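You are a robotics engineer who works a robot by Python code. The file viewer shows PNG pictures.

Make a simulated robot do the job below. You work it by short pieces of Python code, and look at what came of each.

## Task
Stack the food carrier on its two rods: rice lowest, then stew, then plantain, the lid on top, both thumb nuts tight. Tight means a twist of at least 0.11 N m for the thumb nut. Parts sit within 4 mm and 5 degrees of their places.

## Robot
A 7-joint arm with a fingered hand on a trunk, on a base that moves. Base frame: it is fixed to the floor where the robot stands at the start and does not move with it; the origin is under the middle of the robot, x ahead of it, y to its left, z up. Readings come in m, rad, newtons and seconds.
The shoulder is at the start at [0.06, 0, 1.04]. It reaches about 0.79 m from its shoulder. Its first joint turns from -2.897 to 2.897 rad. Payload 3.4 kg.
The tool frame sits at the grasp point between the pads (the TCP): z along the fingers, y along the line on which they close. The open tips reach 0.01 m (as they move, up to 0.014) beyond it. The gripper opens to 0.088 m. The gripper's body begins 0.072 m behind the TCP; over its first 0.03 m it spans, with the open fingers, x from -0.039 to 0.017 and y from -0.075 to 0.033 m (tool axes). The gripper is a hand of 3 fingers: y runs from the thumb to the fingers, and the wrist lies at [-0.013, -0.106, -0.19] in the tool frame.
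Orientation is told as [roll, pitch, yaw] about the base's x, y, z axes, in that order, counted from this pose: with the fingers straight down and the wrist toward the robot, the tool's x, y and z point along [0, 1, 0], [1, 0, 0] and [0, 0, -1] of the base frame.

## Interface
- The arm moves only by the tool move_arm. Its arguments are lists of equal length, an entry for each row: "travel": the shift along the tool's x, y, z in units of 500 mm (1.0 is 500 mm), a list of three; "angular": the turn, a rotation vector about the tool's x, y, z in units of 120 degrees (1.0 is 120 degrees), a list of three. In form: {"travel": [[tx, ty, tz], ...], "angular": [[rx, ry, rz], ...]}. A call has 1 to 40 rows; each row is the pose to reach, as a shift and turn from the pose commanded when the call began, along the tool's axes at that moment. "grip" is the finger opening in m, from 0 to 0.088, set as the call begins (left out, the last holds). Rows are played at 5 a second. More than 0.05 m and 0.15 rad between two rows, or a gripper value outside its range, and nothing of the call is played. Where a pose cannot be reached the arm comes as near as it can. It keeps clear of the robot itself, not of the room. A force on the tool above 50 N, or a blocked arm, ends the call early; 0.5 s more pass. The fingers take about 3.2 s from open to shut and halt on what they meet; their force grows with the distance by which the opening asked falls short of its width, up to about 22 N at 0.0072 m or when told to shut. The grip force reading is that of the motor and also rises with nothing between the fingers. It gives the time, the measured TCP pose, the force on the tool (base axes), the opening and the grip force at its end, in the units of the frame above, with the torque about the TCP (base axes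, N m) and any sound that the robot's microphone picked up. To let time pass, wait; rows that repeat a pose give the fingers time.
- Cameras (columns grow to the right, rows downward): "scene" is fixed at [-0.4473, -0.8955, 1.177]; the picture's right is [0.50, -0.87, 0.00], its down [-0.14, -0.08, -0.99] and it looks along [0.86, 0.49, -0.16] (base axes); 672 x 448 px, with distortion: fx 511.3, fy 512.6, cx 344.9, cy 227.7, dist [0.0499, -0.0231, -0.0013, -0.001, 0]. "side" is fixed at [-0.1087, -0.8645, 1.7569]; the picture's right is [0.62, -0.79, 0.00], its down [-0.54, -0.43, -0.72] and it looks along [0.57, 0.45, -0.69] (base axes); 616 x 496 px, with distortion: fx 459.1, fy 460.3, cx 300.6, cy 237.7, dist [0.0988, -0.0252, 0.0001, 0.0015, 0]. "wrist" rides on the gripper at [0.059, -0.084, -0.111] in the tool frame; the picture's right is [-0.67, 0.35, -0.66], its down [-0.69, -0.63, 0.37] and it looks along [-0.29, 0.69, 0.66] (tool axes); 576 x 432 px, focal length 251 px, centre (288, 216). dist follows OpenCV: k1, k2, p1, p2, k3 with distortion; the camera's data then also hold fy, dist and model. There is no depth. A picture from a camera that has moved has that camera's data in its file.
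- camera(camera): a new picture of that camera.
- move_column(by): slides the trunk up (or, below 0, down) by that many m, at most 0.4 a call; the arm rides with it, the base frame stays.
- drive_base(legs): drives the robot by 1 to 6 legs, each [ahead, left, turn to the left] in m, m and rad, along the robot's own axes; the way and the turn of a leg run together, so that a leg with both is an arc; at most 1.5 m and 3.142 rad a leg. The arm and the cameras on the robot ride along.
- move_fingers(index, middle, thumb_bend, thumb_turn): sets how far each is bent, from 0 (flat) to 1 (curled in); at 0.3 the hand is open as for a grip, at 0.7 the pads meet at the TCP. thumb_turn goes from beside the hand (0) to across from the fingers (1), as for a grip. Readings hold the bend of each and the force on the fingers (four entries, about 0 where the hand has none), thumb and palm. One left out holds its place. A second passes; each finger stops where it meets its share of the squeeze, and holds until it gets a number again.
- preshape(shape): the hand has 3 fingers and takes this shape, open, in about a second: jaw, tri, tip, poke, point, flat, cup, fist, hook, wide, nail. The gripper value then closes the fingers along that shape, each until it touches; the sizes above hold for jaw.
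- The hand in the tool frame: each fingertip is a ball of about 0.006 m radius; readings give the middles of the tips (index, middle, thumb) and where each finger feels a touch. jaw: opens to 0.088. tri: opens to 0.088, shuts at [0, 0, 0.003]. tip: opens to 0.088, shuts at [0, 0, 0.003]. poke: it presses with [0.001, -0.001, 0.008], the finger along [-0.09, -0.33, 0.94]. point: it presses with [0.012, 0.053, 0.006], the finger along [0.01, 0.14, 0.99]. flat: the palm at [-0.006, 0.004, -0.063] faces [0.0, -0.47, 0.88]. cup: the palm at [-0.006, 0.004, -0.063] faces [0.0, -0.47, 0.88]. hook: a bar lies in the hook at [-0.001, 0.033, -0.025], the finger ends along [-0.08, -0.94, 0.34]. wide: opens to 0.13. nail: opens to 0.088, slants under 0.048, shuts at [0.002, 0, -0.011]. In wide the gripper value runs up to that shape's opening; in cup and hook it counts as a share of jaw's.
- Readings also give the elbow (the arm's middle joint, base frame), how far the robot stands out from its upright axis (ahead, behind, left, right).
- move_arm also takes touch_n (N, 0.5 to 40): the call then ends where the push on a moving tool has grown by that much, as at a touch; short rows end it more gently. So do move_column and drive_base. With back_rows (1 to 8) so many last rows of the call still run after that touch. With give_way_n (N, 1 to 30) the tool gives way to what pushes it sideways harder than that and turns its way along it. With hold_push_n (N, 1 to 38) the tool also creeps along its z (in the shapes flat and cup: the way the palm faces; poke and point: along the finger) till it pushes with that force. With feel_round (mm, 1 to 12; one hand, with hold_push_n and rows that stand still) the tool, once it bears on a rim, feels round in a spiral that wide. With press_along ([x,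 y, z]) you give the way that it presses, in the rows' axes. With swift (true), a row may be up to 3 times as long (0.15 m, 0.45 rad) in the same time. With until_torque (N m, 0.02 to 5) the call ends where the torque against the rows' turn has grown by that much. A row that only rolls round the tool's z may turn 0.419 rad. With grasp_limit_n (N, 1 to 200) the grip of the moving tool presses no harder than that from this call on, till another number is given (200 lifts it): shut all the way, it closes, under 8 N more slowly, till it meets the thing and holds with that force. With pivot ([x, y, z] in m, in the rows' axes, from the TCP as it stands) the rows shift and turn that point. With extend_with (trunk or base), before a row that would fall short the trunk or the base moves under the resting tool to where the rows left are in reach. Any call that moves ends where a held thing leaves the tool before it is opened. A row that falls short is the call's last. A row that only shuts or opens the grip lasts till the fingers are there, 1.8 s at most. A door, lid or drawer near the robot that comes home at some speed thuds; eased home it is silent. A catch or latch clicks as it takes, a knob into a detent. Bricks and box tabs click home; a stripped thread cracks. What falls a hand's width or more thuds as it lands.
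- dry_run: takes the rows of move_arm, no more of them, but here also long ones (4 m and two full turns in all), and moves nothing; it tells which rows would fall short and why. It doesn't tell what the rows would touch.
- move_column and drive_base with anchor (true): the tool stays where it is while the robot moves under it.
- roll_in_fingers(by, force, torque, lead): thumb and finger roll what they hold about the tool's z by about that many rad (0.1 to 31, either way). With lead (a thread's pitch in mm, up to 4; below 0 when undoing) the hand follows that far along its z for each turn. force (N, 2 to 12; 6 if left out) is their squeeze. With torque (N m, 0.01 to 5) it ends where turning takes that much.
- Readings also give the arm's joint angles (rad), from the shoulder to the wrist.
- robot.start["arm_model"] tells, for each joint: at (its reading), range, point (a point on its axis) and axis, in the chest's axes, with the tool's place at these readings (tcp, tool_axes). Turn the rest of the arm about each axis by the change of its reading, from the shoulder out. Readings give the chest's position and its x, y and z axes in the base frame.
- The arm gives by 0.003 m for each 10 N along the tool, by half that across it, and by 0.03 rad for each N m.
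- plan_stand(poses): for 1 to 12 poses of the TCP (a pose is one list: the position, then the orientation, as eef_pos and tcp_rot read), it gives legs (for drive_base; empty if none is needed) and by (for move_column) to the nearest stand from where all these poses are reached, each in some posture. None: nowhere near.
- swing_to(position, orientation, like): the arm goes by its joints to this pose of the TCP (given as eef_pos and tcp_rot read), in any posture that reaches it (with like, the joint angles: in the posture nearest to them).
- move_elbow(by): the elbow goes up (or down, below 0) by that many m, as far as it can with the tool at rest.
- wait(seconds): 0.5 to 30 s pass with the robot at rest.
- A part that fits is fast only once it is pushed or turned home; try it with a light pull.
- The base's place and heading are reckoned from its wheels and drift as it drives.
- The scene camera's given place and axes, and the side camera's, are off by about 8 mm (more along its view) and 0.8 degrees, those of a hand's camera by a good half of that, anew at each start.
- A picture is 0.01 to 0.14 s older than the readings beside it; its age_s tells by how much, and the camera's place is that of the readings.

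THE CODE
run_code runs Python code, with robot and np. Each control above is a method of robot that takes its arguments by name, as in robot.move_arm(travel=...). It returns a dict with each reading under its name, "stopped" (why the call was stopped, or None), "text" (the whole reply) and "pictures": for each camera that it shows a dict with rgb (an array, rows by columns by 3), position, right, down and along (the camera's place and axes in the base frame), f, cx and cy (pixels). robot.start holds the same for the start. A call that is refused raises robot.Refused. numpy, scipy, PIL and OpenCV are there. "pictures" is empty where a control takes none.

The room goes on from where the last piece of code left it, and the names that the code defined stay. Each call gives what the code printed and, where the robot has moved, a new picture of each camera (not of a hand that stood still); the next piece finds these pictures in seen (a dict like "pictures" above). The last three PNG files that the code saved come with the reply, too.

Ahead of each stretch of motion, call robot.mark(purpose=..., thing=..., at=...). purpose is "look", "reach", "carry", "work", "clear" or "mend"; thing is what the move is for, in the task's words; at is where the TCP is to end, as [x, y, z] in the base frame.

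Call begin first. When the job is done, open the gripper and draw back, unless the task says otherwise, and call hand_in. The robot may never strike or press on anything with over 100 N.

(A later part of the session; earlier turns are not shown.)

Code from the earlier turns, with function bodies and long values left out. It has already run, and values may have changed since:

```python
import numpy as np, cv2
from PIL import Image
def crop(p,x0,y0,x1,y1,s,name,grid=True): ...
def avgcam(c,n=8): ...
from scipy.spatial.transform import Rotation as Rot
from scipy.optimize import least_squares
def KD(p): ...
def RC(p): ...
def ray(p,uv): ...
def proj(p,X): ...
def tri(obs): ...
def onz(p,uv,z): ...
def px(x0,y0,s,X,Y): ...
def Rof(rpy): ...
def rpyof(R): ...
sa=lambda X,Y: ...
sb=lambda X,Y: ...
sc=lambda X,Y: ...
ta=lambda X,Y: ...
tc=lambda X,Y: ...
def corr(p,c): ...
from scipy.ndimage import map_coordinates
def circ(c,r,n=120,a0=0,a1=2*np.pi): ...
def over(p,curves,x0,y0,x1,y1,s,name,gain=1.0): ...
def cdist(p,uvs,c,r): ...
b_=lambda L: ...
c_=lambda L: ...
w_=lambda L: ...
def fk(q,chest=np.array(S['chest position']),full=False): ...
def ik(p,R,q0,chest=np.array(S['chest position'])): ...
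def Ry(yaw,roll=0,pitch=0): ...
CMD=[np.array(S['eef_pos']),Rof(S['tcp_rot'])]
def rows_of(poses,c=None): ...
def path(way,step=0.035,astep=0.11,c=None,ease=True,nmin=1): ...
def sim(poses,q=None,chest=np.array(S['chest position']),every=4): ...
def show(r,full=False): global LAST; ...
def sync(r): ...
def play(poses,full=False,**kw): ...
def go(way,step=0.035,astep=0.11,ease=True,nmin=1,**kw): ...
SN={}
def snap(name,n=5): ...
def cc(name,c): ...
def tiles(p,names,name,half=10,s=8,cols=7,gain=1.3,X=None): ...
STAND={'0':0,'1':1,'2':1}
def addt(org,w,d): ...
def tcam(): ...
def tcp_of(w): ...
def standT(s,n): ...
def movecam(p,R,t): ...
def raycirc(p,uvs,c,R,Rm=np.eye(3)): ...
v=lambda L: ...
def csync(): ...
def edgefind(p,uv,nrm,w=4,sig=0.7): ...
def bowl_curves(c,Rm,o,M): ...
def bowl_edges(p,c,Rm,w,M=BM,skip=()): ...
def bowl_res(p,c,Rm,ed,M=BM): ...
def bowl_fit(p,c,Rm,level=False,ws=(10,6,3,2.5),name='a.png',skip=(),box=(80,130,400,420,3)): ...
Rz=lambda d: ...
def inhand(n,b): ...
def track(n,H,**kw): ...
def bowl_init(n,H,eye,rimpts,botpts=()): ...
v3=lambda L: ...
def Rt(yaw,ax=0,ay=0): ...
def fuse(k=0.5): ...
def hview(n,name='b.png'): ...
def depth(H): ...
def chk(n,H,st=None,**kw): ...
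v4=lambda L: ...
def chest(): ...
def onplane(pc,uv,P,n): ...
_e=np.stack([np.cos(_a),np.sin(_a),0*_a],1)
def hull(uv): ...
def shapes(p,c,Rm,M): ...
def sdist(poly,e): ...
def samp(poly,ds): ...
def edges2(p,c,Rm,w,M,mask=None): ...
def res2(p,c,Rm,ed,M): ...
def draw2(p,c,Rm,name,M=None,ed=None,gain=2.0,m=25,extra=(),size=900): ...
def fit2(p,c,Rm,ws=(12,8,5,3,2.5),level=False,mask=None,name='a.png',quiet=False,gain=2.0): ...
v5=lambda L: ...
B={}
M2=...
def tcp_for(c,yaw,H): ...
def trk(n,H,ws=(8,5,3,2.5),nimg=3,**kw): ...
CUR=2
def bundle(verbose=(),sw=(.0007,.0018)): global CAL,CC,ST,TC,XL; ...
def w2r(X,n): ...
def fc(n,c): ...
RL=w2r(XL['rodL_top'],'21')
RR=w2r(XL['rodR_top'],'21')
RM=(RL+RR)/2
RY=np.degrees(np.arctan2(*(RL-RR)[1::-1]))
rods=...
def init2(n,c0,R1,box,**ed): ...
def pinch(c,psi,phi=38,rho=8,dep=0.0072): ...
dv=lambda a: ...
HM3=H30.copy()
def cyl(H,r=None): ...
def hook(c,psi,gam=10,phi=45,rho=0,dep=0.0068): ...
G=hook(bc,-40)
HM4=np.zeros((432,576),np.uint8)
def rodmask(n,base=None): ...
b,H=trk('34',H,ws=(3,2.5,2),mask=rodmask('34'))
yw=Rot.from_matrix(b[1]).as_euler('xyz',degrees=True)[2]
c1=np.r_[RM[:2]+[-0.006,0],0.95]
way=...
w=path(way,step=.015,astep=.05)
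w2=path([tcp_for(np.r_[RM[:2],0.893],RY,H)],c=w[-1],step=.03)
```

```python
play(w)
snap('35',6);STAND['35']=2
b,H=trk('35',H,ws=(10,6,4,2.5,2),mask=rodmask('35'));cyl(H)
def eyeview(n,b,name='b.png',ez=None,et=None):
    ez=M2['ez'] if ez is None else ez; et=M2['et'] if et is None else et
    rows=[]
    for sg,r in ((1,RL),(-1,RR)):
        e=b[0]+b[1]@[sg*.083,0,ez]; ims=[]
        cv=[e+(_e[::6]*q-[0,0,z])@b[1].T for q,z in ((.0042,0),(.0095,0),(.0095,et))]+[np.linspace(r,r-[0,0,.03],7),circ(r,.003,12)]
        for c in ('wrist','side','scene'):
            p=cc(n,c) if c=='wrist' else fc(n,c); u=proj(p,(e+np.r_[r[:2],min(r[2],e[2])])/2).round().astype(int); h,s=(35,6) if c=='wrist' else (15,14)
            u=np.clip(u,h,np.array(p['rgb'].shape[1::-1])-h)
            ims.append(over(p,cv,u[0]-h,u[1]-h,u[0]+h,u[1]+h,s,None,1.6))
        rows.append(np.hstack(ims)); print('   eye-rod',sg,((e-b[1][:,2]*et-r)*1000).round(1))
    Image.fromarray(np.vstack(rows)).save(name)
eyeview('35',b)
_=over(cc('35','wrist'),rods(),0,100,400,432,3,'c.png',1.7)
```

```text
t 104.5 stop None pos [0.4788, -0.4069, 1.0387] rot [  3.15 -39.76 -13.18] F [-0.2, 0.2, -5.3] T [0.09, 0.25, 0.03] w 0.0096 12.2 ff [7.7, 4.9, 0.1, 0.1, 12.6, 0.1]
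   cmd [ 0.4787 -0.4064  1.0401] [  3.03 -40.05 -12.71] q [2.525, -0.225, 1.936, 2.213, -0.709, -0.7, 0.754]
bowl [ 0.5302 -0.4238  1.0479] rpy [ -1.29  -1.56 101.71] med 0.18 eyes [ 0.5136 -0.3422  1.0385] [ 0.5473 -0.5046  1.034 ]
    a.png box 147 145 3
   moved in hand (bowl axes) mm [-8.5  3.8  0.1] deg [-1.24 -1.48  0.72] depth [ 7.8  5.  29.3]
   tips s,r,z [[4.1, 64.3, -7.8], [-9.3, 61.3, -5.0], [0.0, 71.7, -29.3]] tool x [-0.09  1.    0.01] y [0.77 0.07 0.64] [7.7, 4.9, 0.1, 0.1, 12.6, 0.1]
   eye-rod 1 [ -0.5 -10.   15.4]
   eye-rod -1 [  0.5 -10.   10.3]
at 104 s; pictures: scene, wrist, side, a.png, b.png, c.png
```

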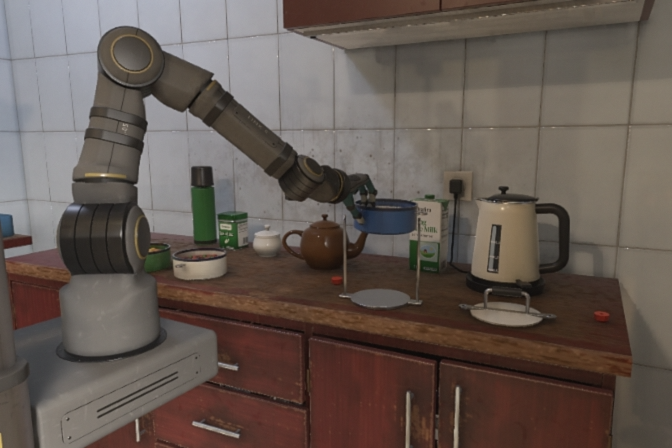

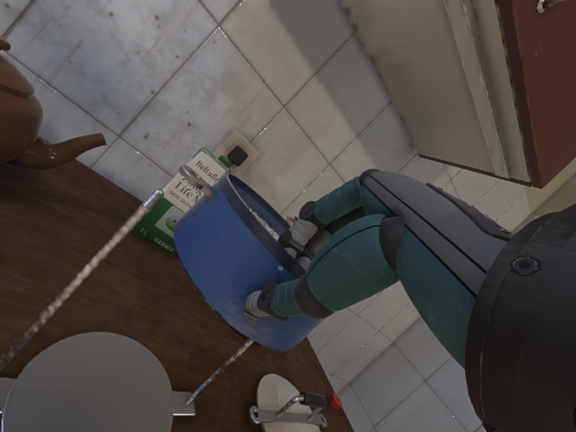

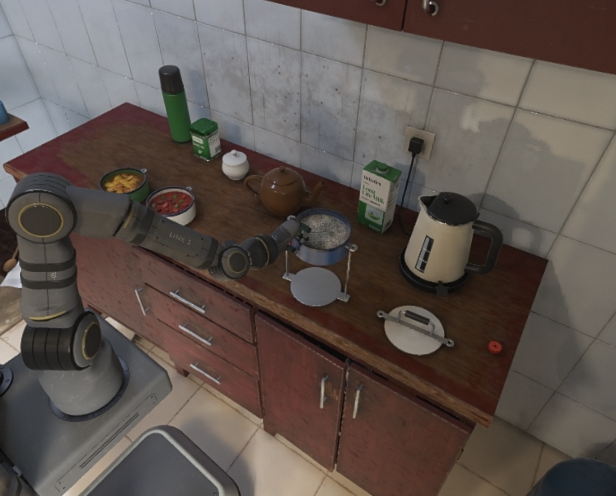

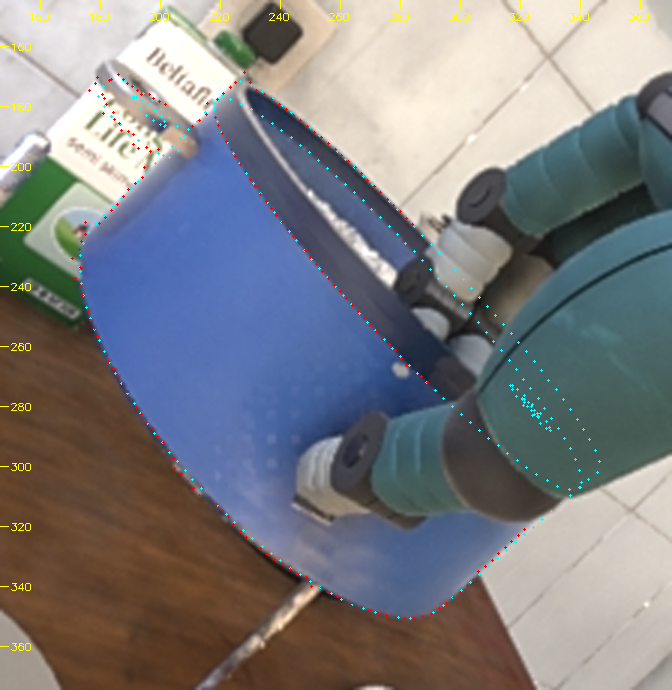

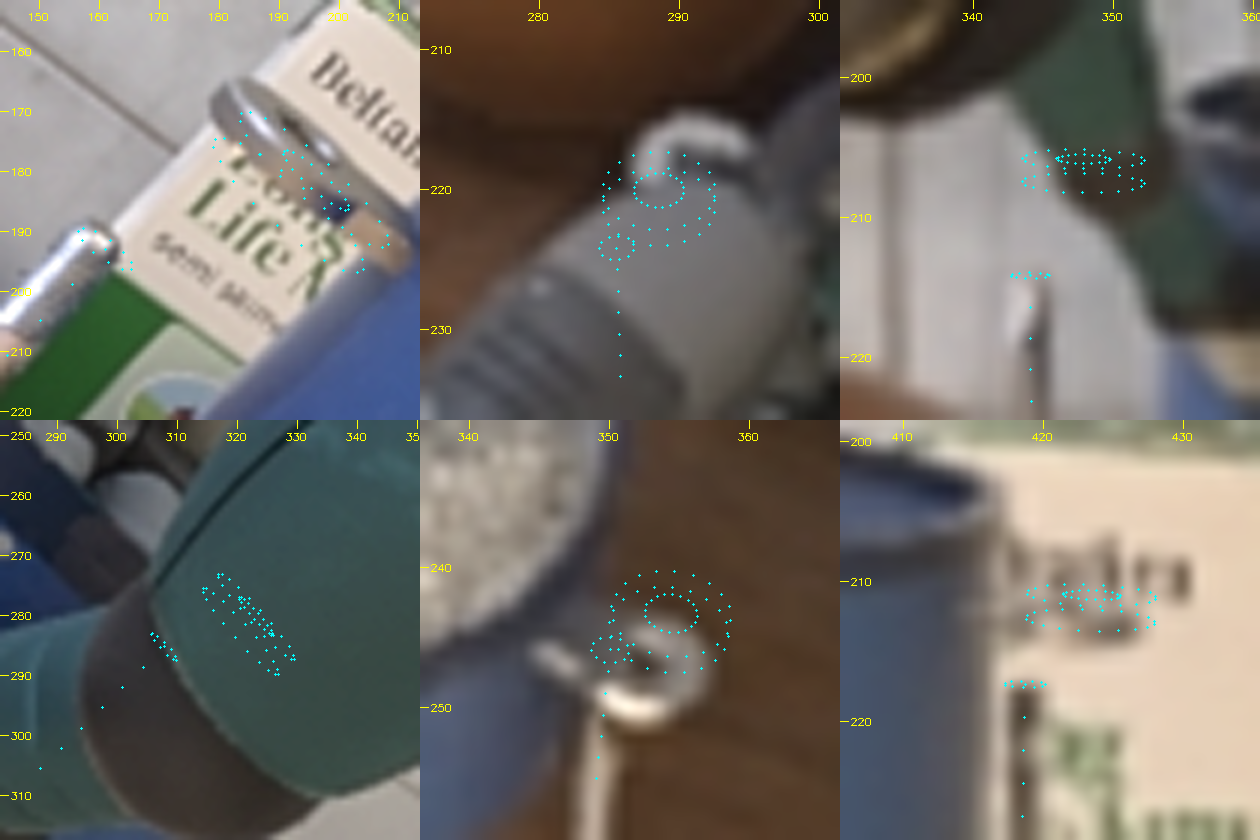

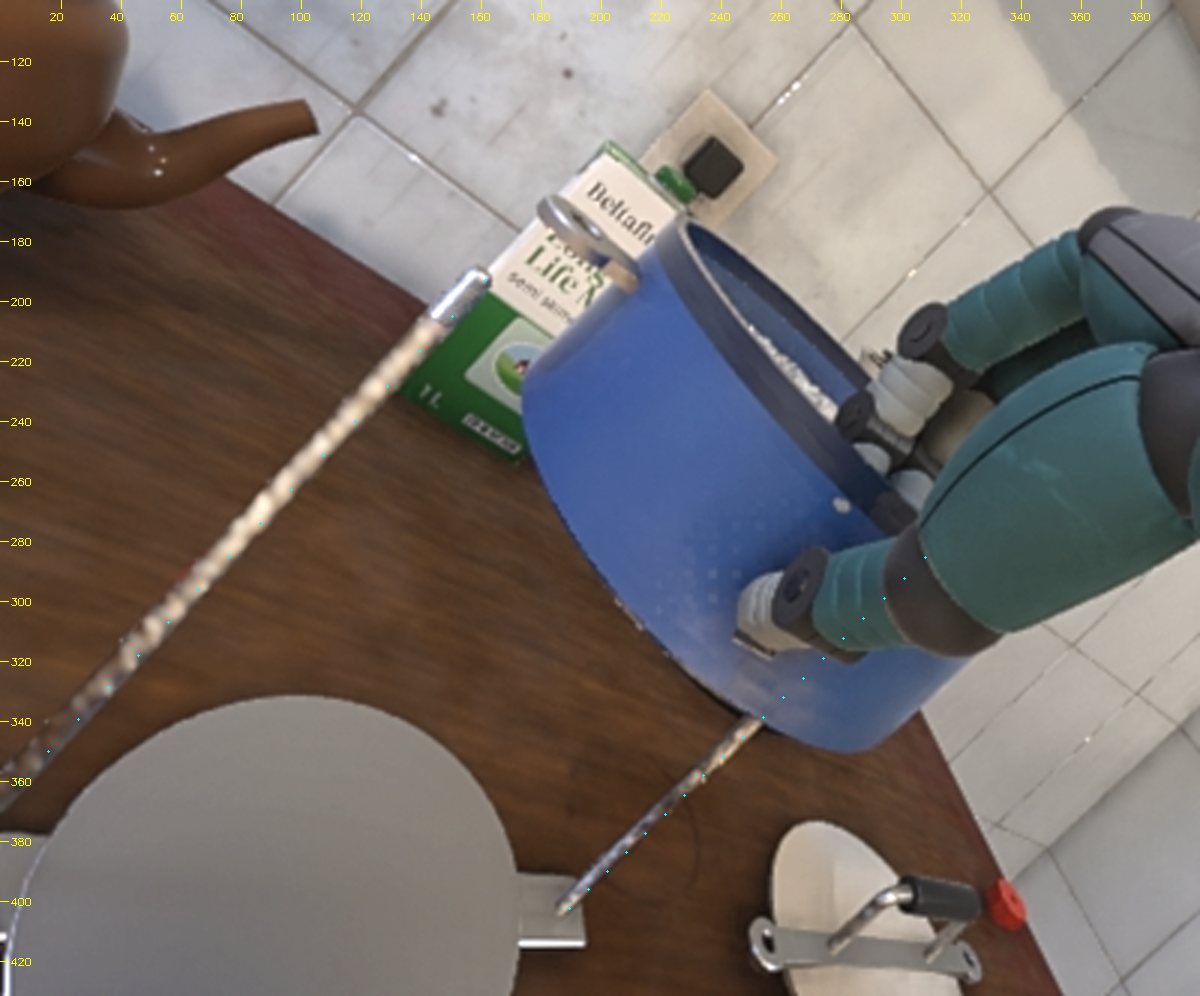

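```python
def rodobs(n,r,zs,rad=0.003,occ=None):
    w=cc(n,'wrist'); P=np.array([[r[0],r[1],z] for z in zs]); v=P[0,:2]-w['position'][:2]; v/=np.linalg.norm(v); lat=np.array([-v[1],v[0],0])
    u=proj(w,P); t=proj(w,P+[0,0,1e-4])-u; t/=np.linalg.norm(t,axis=1)[:,None]; nr=np.stack([t[:,1],-t[:,0]],1)
    ok=(u[:,0]>10)&(u[:,0]<565)&(u[:,1]>10)&(u[:,1]<421); ui=np.clip(u.astype(int),0,[575,431]); ok&=(HM4|HM3)[ui[:,1],ui[:,0]]==0
    if occ is not None: ok&=sdist(occ,u)>4
    if ok.sum()<3: return None
    P=P[ok];nr=nr[ok];u=u[ok]
    im=cv2.GaussianBlur(np.sqrt(w['rgb'].astype(np.float32))*16,(0,0),0.6)
    ss=np.arange(-.008,.00801,.0001)
    pr=np.array([[map_coordinates(im[...,k],proj(w,P+lat*s)[:,::-1].T,order=1,mode='nearest') for k in range(3)] for s in ss])
    g=np.minimum(np.linalg.norm(np.gradient(pr,axis=0),axis=1),4).mean(1)
    best=max((g[i]+g[i+k],i,k) for k in range(46,66) for i in range(len(ss)-k)); _,i,k=best
    s=(ss[i]+ss[i+k])/2
    return dict(n=n,lat=lat[:2],val=lat[:2]@r[:2]+s,s=s,dia=k*1e-4,N=len(P),ang=np.degrees(np.arctan2(v[1],v[0])),dist=np.linalg.norm(P.mean(0)-w['position']))
OB={}
for key,r in (('L',RL),('R',RR)):
    OB[key]=[]
    for n in ['22','23','24','25','26','27','28','29','30','31','32','33','35']:
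        occ=shapes(cc(n,'wrist'),*B[n],M2)['body'] if key=='R' else None
        o=rodobs(n,r,np.arange(0.845,1.005,0.002),occ=occ)
        if o: OB[key].append(o); print(key,n,round(o['s']*1000,1),round(o['dia']*1000,1),o['N'],round(o['ang']),round(o['dist'],2))
    A_=np.array([o['lat'] for o in OB[key]]);y=np.array([o['val'] for o in OB[key]]); x=np.linalg.lstsq(A_,y,rcond=None)[0]; print(x,r,((A_@x-y)*1000).round(1),np.sqrt(np.diag(np.linalg.inv(A_.T@A_)))*.7)
_=crop(np.clip(SN['35']['wrist']['rgb']*1.5,0,255),135,150,235,220,12,'a.png')
Image.fromarray(np.hstack([crop(np.clip(SN['35']['side']['rgb']*1.5,0,255),275,205,305,235,20,None),crop(np.clip(SN['35']['side']['rgb']*1.5,0,255),335,232,365,262,20,None)])).save('b.png')
Image.fromarray(np.hstack([crop(np.clip(SN['23']['side']['rgb']*1.5,0,255),275,205,305,235,20,None),crop(np.clip(SN['23']['side']['rgb']*1.5,0,255),335,232,365,262,20,None)])).save('c.png')
```

```text
L 22 -1.1 4.6 53 -33 0.22
L 23 -0.4 5.5 80 -42 0.16
L 24 -0.1 5.7 80 -42 0.16
L 25 -0.4 6.5 80 -68 0.14
L 26 -1.0 5.7 80 -69 0.14
L 27 -0.5 5.6 80 -68 0.14
L 28 0.1 6.5 80 -68 0.13
L 29 -1.0 5.5 80 -45 0.14
L 30 -1.4 5.7 80 -45 0.15
L 31 -0.4 5.8 80 -40 0.15
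L 32 -0.0 5.8 80 -41 0.15
L 33 -0.7 6.0 80 -39 0.14
L 35 0.8 4.6 65 -4 0.21
[ 0.5134 -0.3319] [ 0.5142 -0.332   1.0194] [ 0.8 -0.1 -0.4 -0.3  0.3 -0.2 -0.8  0.5  0.9 -0.  -0.4  0.3 -0.8] [0.4775 0.5065]
R 22 0.0 4.9 52 -57 0.36
R 25 1.0 4.6 53 -74 0.31
R 26 0.8 4.6 53 -74 0.31
R 27 1.7 4.6 50 -74 0.31
R 28 1.7 4.6 53 -74 0.3
R 35 1.8 4.6 41 -42 0.32
[ 0.5479 -0.4939] [ 0.5469 -0.4945  1.0199] [ 1.2  0.2  0.4 -0.5 -0.5 -0.6] [0.6096 1.2475]
at 104 s; pictures: a.png, b.png, c.png
```

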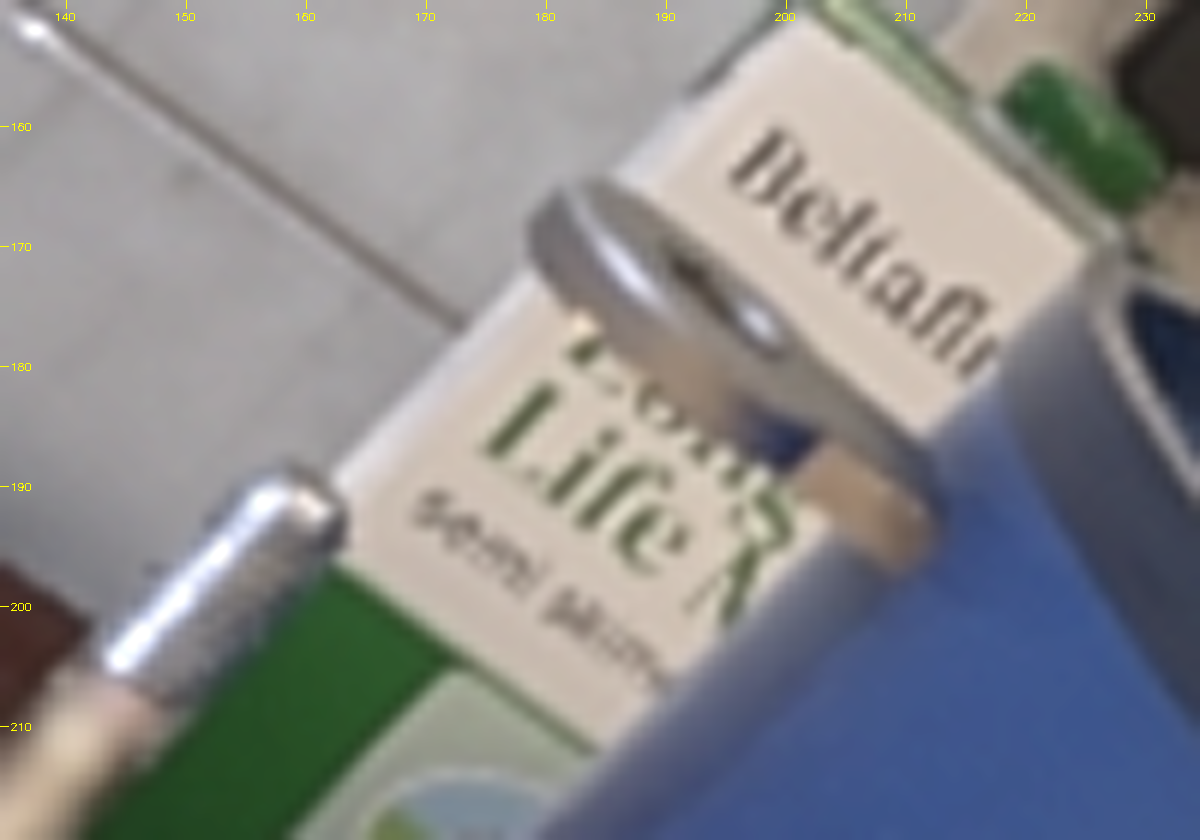

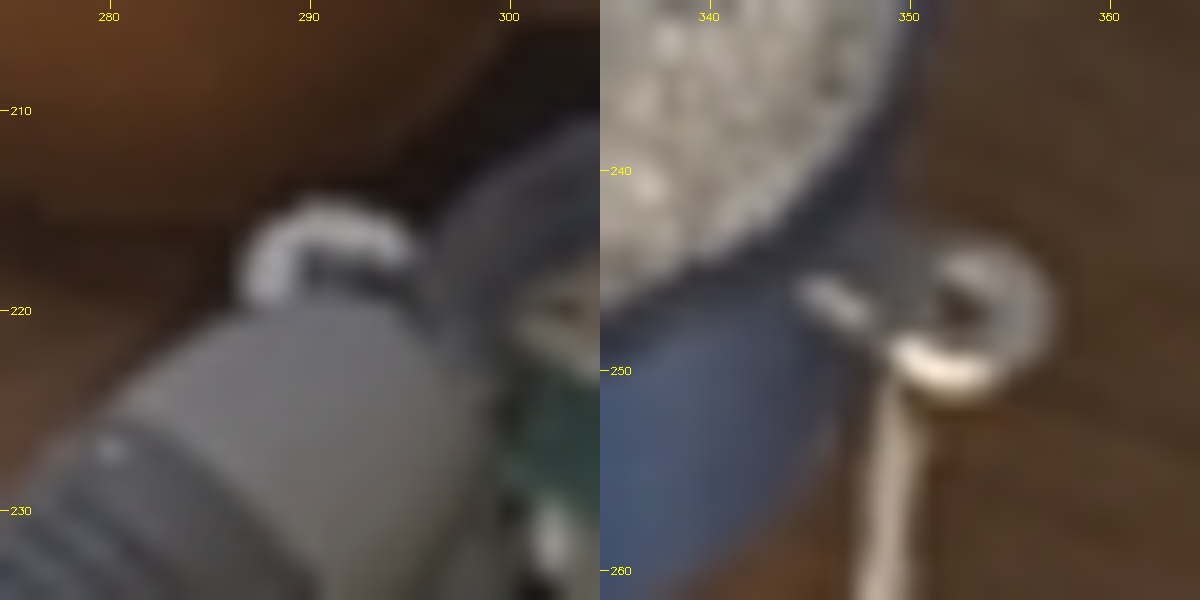

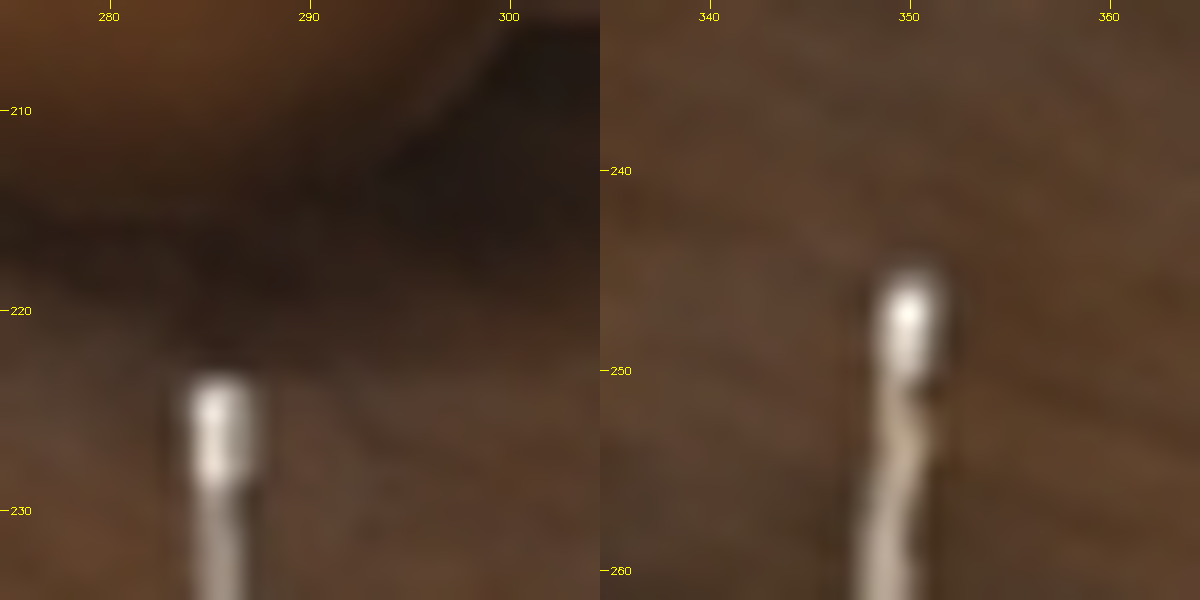

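```python
RL=np.array([0.5136,-0.3317,1.0196]);RR=np.array([0.5475,-0.4942,1.0196]);RM=(RL+RR)/2;RY=np.degrees(np.arctan2(*(RL-RR)[1::-1]));print(RM,RY,np.linalg.norm(RL-RR))
TIPS={1:np.array([285.55,223.85]),-1:np.array([349.95,245.85])}
def joint(n,b,eye=None,tip=None,side={},hole=None,its=(3,2.5,2),name='a.png'):
    w0=cc(n,'wrist'); sd=fc(n,'side'); m=rodmask(n); c,Rm=b; dw=np.zeros(6)
    off={1:TIPS[1]-proj(sd,RL),-1:TIPS[-1]-proj(sd,RR)}
    for wd in its:
        ed=edges2(corr(w0,dw),c,Rm,wd,M2,m); 
        if eye is not None: ed['eye']=np.repeat(np.array(eye).reshape(-1,2),3,0)
        def f(x):
            w=corr(w0,x[6:]); c1=c+x[:3];R1=Rot.from_rotvec(x[3:6]).as_matrix()@Rm
            r=[x[6:]/np.repeat([.0007,.0018],3)]
            if tip is not None: r.append((proj(w,RL)-tip)/.3)
            if hole is not None: r.append((proj(w,c1+R1@[.083,0,M2['ez']])-hole)/.3)
            for sg,uv in side.items(): r.append((proj(sd,c1+R1@[sg*.083,0,M2['ez']-.0018])+off[sg]-uv)/.3)
            e=res2(w,c1,R1,ed,M2)/.3; r.append(np.sign(e)*np.sqrt(np.log1p(e*e))*.7)
            return np.concatenate(r)
        s=least_squares(f,np.r_[np.zeros(6),dw],x_scale=[.001]*3+[.02]*3+[.001]*3+[.003]*3,max_nfev=40)
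        c=c+s.x[:3];Rm=Rot.from_rotvec(s.x[3:6]).as_matrix()@Rm;dw=s.x[6:]
    print('joint',c,Rot.from_matrix(Rm).as_euler('xyz',degrees=True).round(2),'res',s.fun[:6+2*((tip is not None)+(hole is not None)+len(side))].round(1))
    for sg,r in ((1,RL),(-1,RR)): print('   eye-rod',sg,((c+Rm@[sg*.083,0,M2['ez']-M2['et']]-r)*1000).round(1))
    w=corr(w0,dw)
    if name: draw2(w,c,Rm,name,ed=ed,gain=1.7,extra=rods())
    Rw=RC(w0)@RC(w).T; bw=(w0['position']+Rw@(c-w['position']),Rw@Rm); B[n]=bw
    return (c,Rm),inhand(n,bw)
bx=lambda box,L:[px(*box,*a) for a in L]
bj,H=joint('35',b,eye=bx((135,150,12),[(527,235),(545,195),(585,174),(680,222),(770,297),(570,305),(640,370),(720,430)]),tip=px(135,150,12,322,484),side={1:px(275,205,20,335,281),-1:px(305,232,20,966,316)})
cyl(H)
```

```text
[ 0.5305 -0.4129  1.0196] 101.7837761800682 0.16599837348600738
joint [ 0.5301 -0.4246  1.0464] [-1.05 -1.73 94.01] res [-0.5  2.1  0.5 -0.2 -0.4 -0.8 -0.2  0.4  0.8 -1.5 -1.6  1.3]
   eye-rod 1 [11.  -9.7 14. ]
   eye-rod -1 [-11.3 -12.7   9. ]
    a.png box 148 139 3
   tips s,r,z [[4.1, 64.4, -7.8], [-9.3, 61.4, -5.0], [0.0, 71.8, -29.2]] tool x [-0.09  1.    0.01] y [0.77 0.07 0.64] [7.7, 4.9, 0.1, 0.1, 12.6, 0.1]
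at 104 s; pictures: a.png
```

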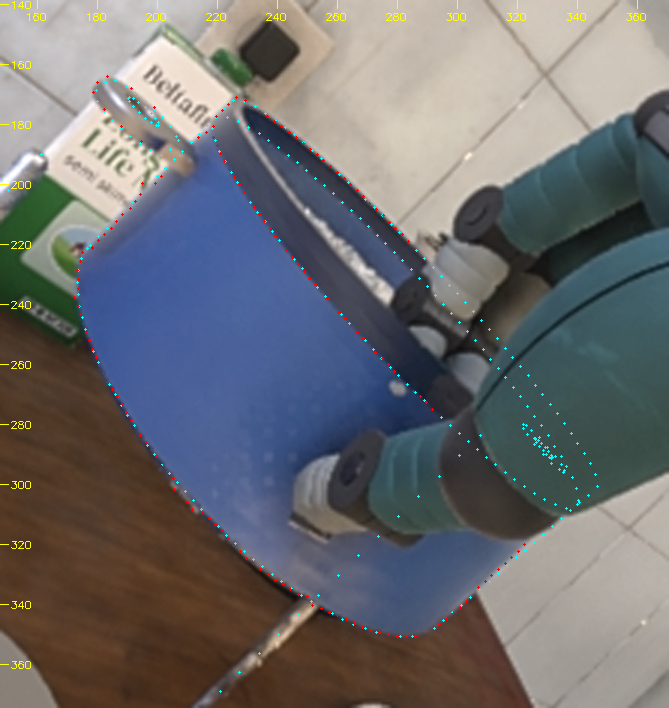

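```python
def align(bj,gap,frac=1.0,ez=None,wt=0.5):
    ez=M2['ez']-M2['et'] if ez is None else ez
    eL=bj[0]+bj[1]@[.083,0,ez];eR=bj[0]+bj[1]@[-.083,0,ez]
    dy=(RY-np.degrees(np.arctan2(*(eL-eR)[1::-1])))*frac; m=eL*(1-wt)+eR*wt; t=(RL*(1-wt)+RR*wt-m)*frac; t[2]=RL[2]+gap-min(eL[2],eR[2])
    pt=bj[0]-bj[1]@H[1].T@H[0]
    return CMD[0]+t+(Rz(dy)-np.eye(3))@(pt-m),Rz(dy)@CMD[1]
T=align(bj,0.005);print(T[0]-CMD[0],np.degrees(rpyof(T[1])))
w=path([T],step=.004,astep=.025);w2=path([(T[0]-[0,0,.152],T[1])],c=T,step=.012)
sim(w+w2,chest=chest());d=robot.dry_run(**rows_of(w+w2));print(d['text'])
```

```text
[-0.0015  0.0043 -0.004 ] [  3.0287 -40.0533  -4.9329]
0 [ 0.4787 -0.4062  1.0399] [ 2.53 -0.22  1.93  2.22 -0.73 -0.71  0.76] 0.0 elbow [ 0.09 -0.21  1.29]
4 [ 0.4777 -0.4036  1.0374] [ 2.62 -0.26  1.96  2.2  -0.85 -0.82  0.85] 0.0 elbow [ 0.1  -0.21  1.29]
8 [ 0.4772 -0.4021  1.0322] [ 2.67 -0.3   1.98  2.19 -0.89 -0.9   0.88] 0.0 elbow [ 0.11 -0.21  1.29]
12 [ 0.4772 -0.4021  0.9893] [ 2.77 -0.47  2.07  2.21 -0.75 -1.05  0.83] 0.0 elbow [ 0.15 -0.2   1.27]
16 [ 0.4772 -0.4021  0.9426] [ 2.85 -0.65  2.17  2.21 -0.62 -1.18  0.78] 0.0 elbow [ 0.18 -0.2   1.24]
20 [ 0.4772 -0.4021  0.8958] [ 2.85 -0.88  2.2   2.18 -0.46 -1.32  0.81] 0.0 elbow [ 0.22 -0.19  1.19]
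22 [ 0.4772 -0.4021  0.8841] [ 2.85 -0.94  2.2   2.17 -0.42 -1.35  0.82] 0.0 elbow [ 0.23 -0.19  1.18]
every row is in reach
fingertips at the last pose, as now bent (base frame): [[0.466, -0.398, 0.884], [0.467, -0.411, 0.886], [0.457, -0.401, 0.862]]
at 104 s; pictures: scene, wrist, side
```

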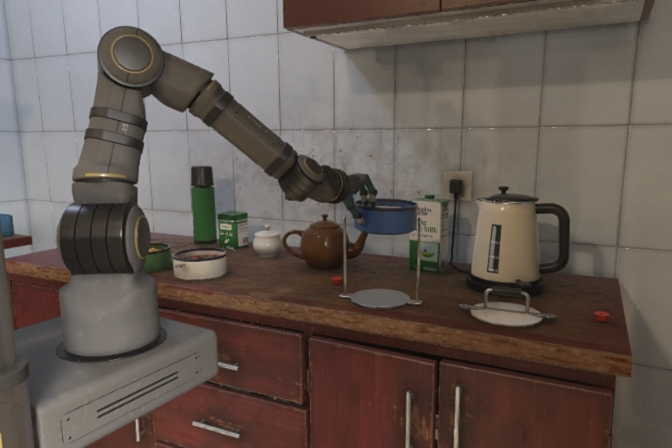

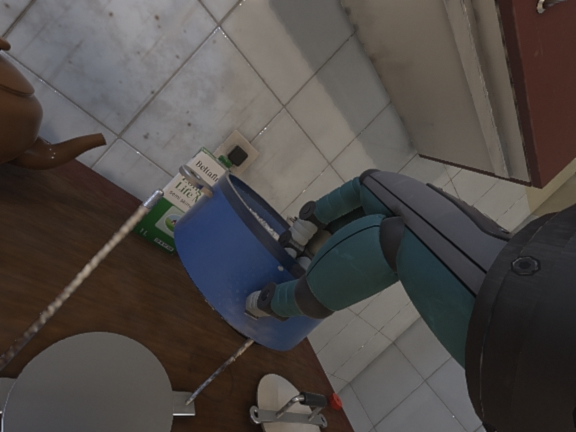

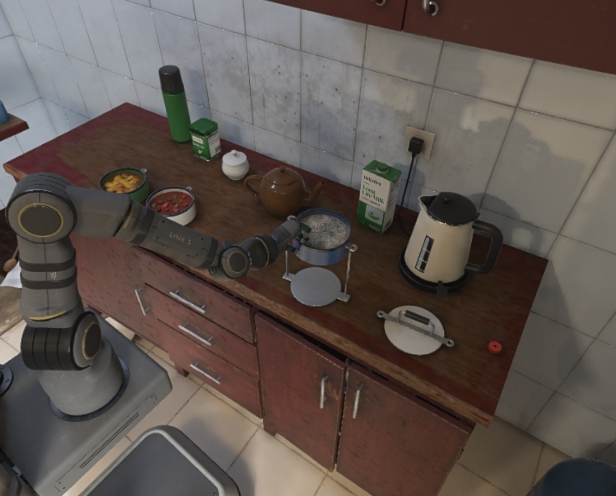

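```python
play(w)
def look(n):
    global b,H
    snap(n,6);STAND[n]=CUR
    b,H=trk(n,H,ws=(6,4,2.5,2),mask=rodmask(n),name=None);cyl(H)
    u=proj(cc(n,'wrist'),RL).round().astype(int); SN[n]['box']=(u[0]-40,u[1]-45,12)
    crop(np.clip(SN[n]['wrist']['rgb']*1.5,0,255),u[0]-40,u[1]-45,u[0]+50,u[1]+25,12,'a.png'); print(SN[n]['box'])
    Image.fromarray(np.hstack([crop(np.clip(SN[n]['side']['rgb']*1.5,0,255),275,205,305,235,20,None),crop(np.clip(SN[n]['side']['rgb']*1.5,0,255),335,232,365,262,20,None)])).save('b.png')
    eyeview(n,b,'c.png')
look('36')
```

```text
t 106.6 stop None pos [0.4779, -0.4039, 1.0349] rot [  2.92 -39.99  -5.39] F [0.1, 0.4, -4.2] T [0.06, 0.24, -0.03] w 0.0096 12.6 ff [7.6, 5.0, 0.0, 0.0, 12.6, 0.0]
   cmd [ 0.4772 -0.4021  1.0361] [  3.03 -40.05  -4.93] q [2.581, -0.363, 1.885, 2.175, -0.887, -0.925, 0.939]
bowl [ 0.5296 -0.4139  1.0438] rpy [ -1.01  -1.75 102.62] med 0.15 eyes [ 0.5116 -0.3326  1.0347] [ 0.5479 -0.4945  1.0296]
   moved in hand (bowl axes) mm [0.1 0.3 0.2] deg [-0.09 -0.05  0.84] depth [ 7.9  5.2 29.3]
   tips s,r,z [[4.2, 64.1, -7.9], [-9.6, 61.7, -5.2], [0.0, 71.6, -29.3]] tool x [-0.09  1.    0.01] y [0.77 0.07 0.63] [7.6, 5.0, 0.0, 0.0, 12.6, 0.0]
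(np.int64(139), np.int64(146), 12)
   eye-rod 1 [-1.9 -0.8 11.3]
   eye-rod -1 [ 0.4 -0.2  6.3]
at 107 s; pictures: scene, wrist, side, a.png, b.png, c.png
```

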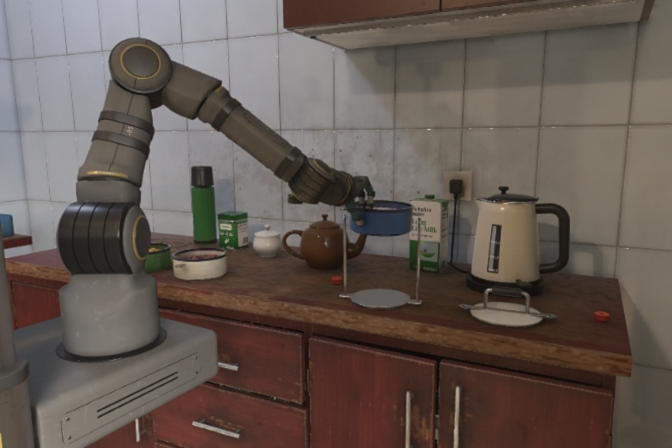

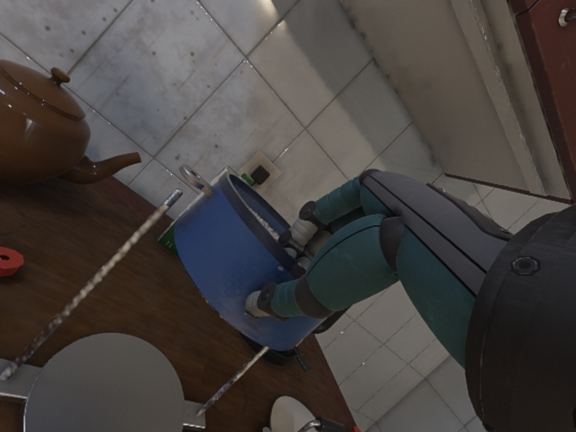

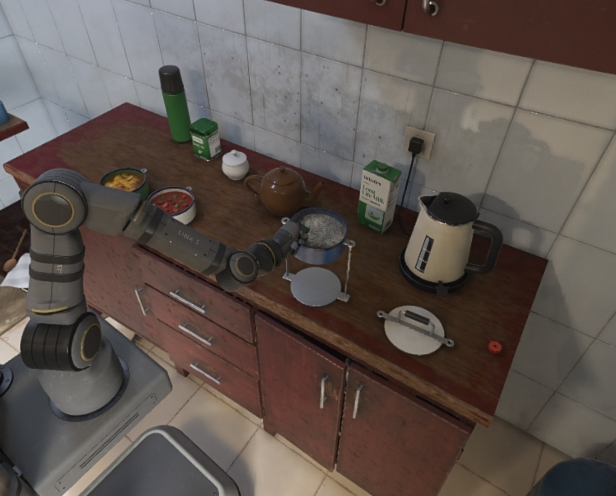

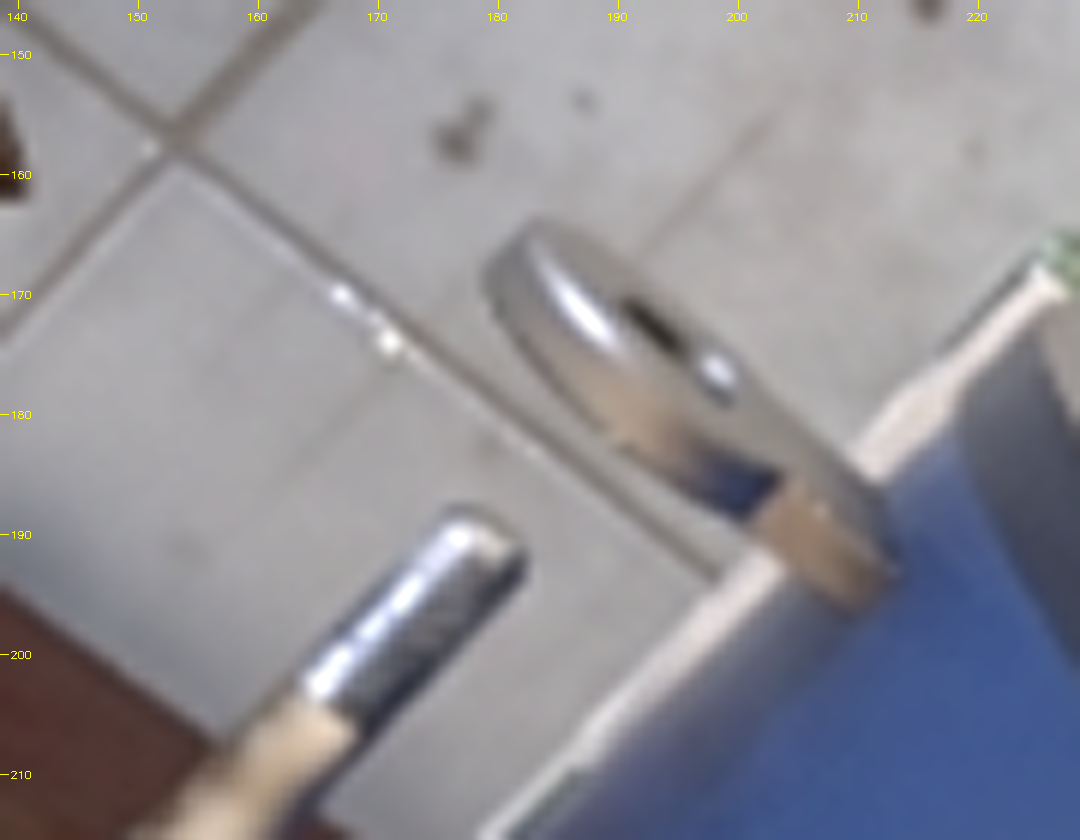

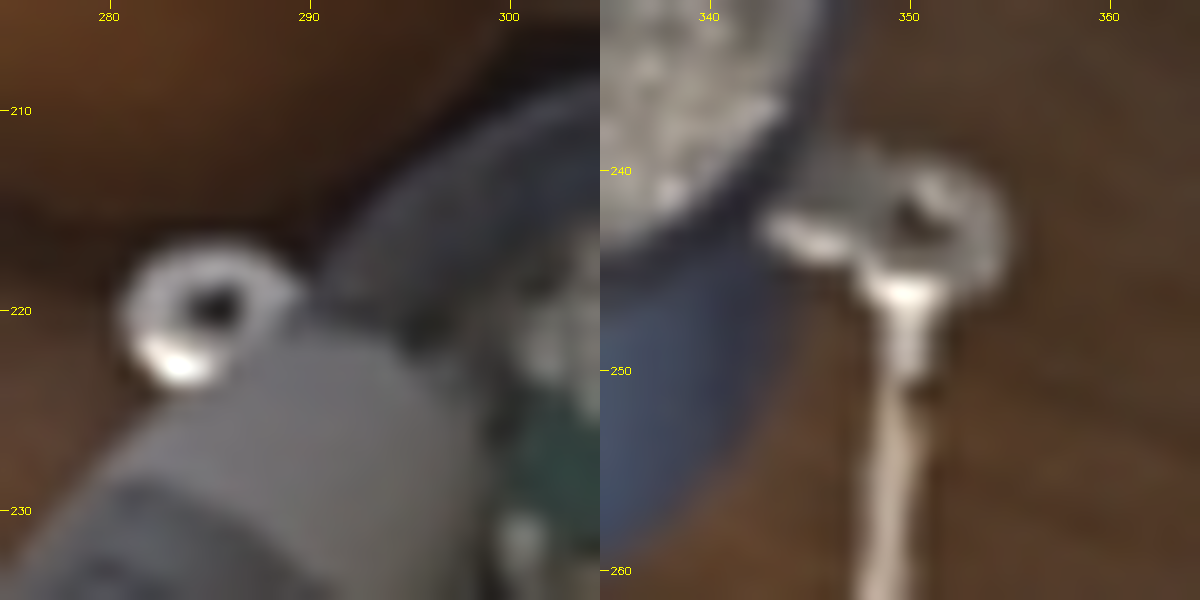

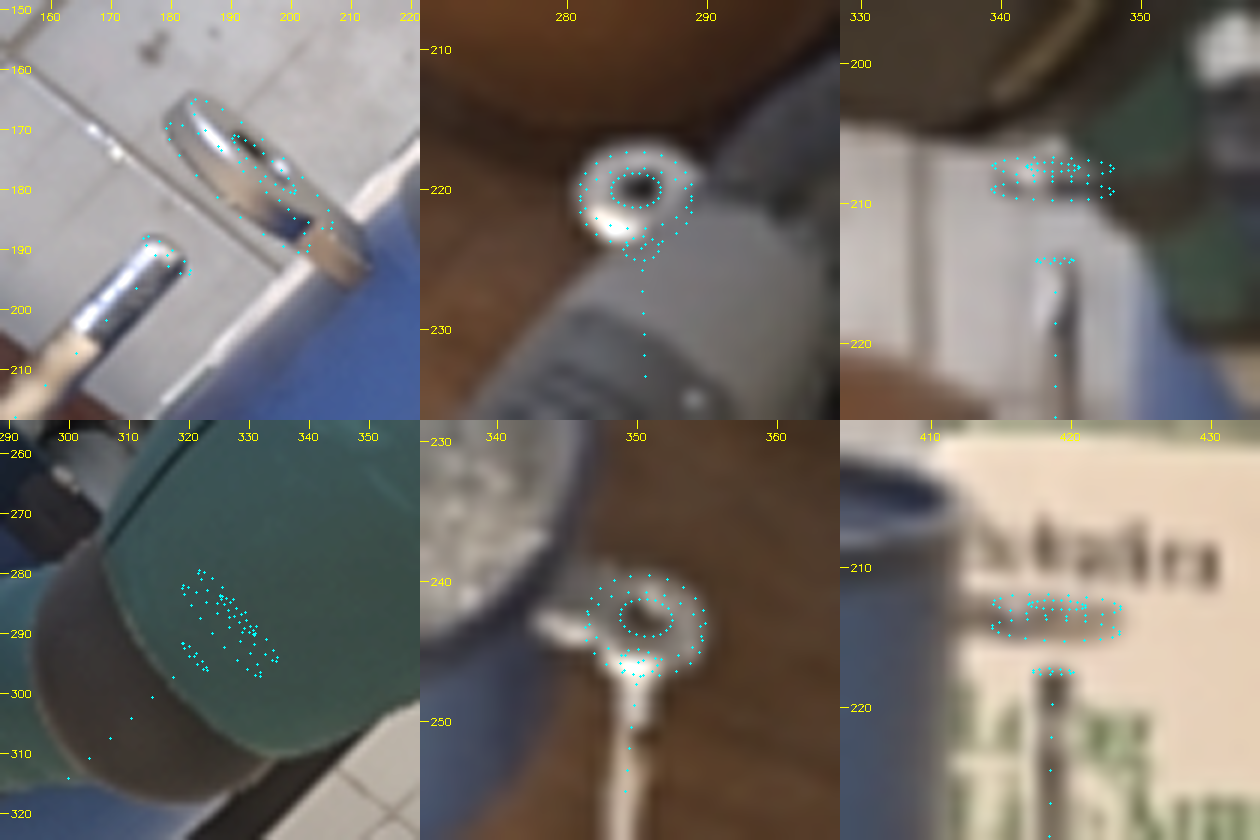

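```python
sL=lambda X,Y:np.array(px(275,205,20,X,Y)); sR=lambda X,Y:np.array(px(305,232,20,X,Y))
bj,H=joint('36',b,tip=px(*SN['36']['box'],492,534),side={1:sL(212,311),-1:sR(922,230)},name=None)
T=align(bj,0.003);print(T[0]-CMD[0],np.degrees(rpyof(T[1])))
play(path([T],step=.0015,astep=.008,ease=False,nmin=2)+path([(T[0]-[0,0,0.017],T[1])],c=T,step=.002,ease=False),touch_n=2.5,full=True)
look('37')
```

```text
joint [ 0.5298 -0.4142  1.0433] [ -1.01  -1.72 102.69] res [-0.3  0.6  0.5  0.  -0.1 -0.5 -0.1  0.8  0.6  1.3 -0.2  1. ]
   eye-rod 1 [-1.8 -1.  10.8]
   eye-rod -1 [ 0.7 -0.4  5.9]
[ 0.0007  0.0015 -0.0029] [  3.0287 -40.0533  -5.8378]
clock: 109.4
eef_pos: [0.4781, -0.4013, 1.0155]
tcp_rot: [0.051, -0.702, -0.098]
ft_force: [0.2, -0.1, -5.4]
wrist_torque: [-0.01, 0.22, 0.03]
gripper_width: 0.0096
gripper_force: 12.4
shape: fingers
bend: [0.78, 0.78, 0.57, 1.0]
finger forces: [7.4, 5.0, 0.0, 0.1, 12.1, 0.0]
fingertips: [[0.0037, -0.0091, -0.0073], [-0.0093, -0.006, -0.0083], [0.0003, -0.0288, 0.0042]]
touch: [[0.0057, -0.0101, -0.0093], [-0.0087, -0.009, -0.0107], [0.0, -0.0262, 0.0071]]
joint angles: [2.618, -0.433, 1.929, 2.201, -0.798, -0.983, 0.897]
elbow: [0.1312, -0.1938, 1.2714]
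joints allow a turn about the tool's z of: [3.491, -1.047]
trunk travel left (down, up): [-0.514, 0.076]
robot x, y, heading: [-0.0528, -0.2274, -0.005]
stands out: [0.544, 0.272, 0.281, 0.281]
chest position: [-0.0499, -0.2243, 1.0414]
chest axes: [[1.0, -0.0059, -0.0001], [0.0059, 1.0, -0.0002], [0.0001, 0.0002, 1.0]]
bowl [ 0.5296 -0.4116  1.0254] rpy [ -1.43  -1.31 101.08] med 0.17 eyes [ 0.5139 -0.3299  1.0157] [ 0.5458 -0.4928  1.0119]
   moved in hand (bowl axes) mm [-0.1  0.1  0.1] deg [-0.01  0.31 -1.16] depth [ 7.9  5.3 29.3]
   tips s,r,z [[4.1, 64.1, -7.9], [-9.7, 61.6, -5.3], [0.0, 71.6, -29.3]] tool x [-0.1   1.    0.01] y [0.77 0.07 0.63] [7.4, 5.0, 0.0, 0.1, 12.1, 0.0]
(np.int64(162), np.int64(128), 12)
   eye-rod 1 [ 0.4  1.9 -7.6]
   eye-rod -1 [ -1.6   1.5 -11.4]
at 109 s; pictures: scene, wrist, side, a.png, b.png, c.png
```

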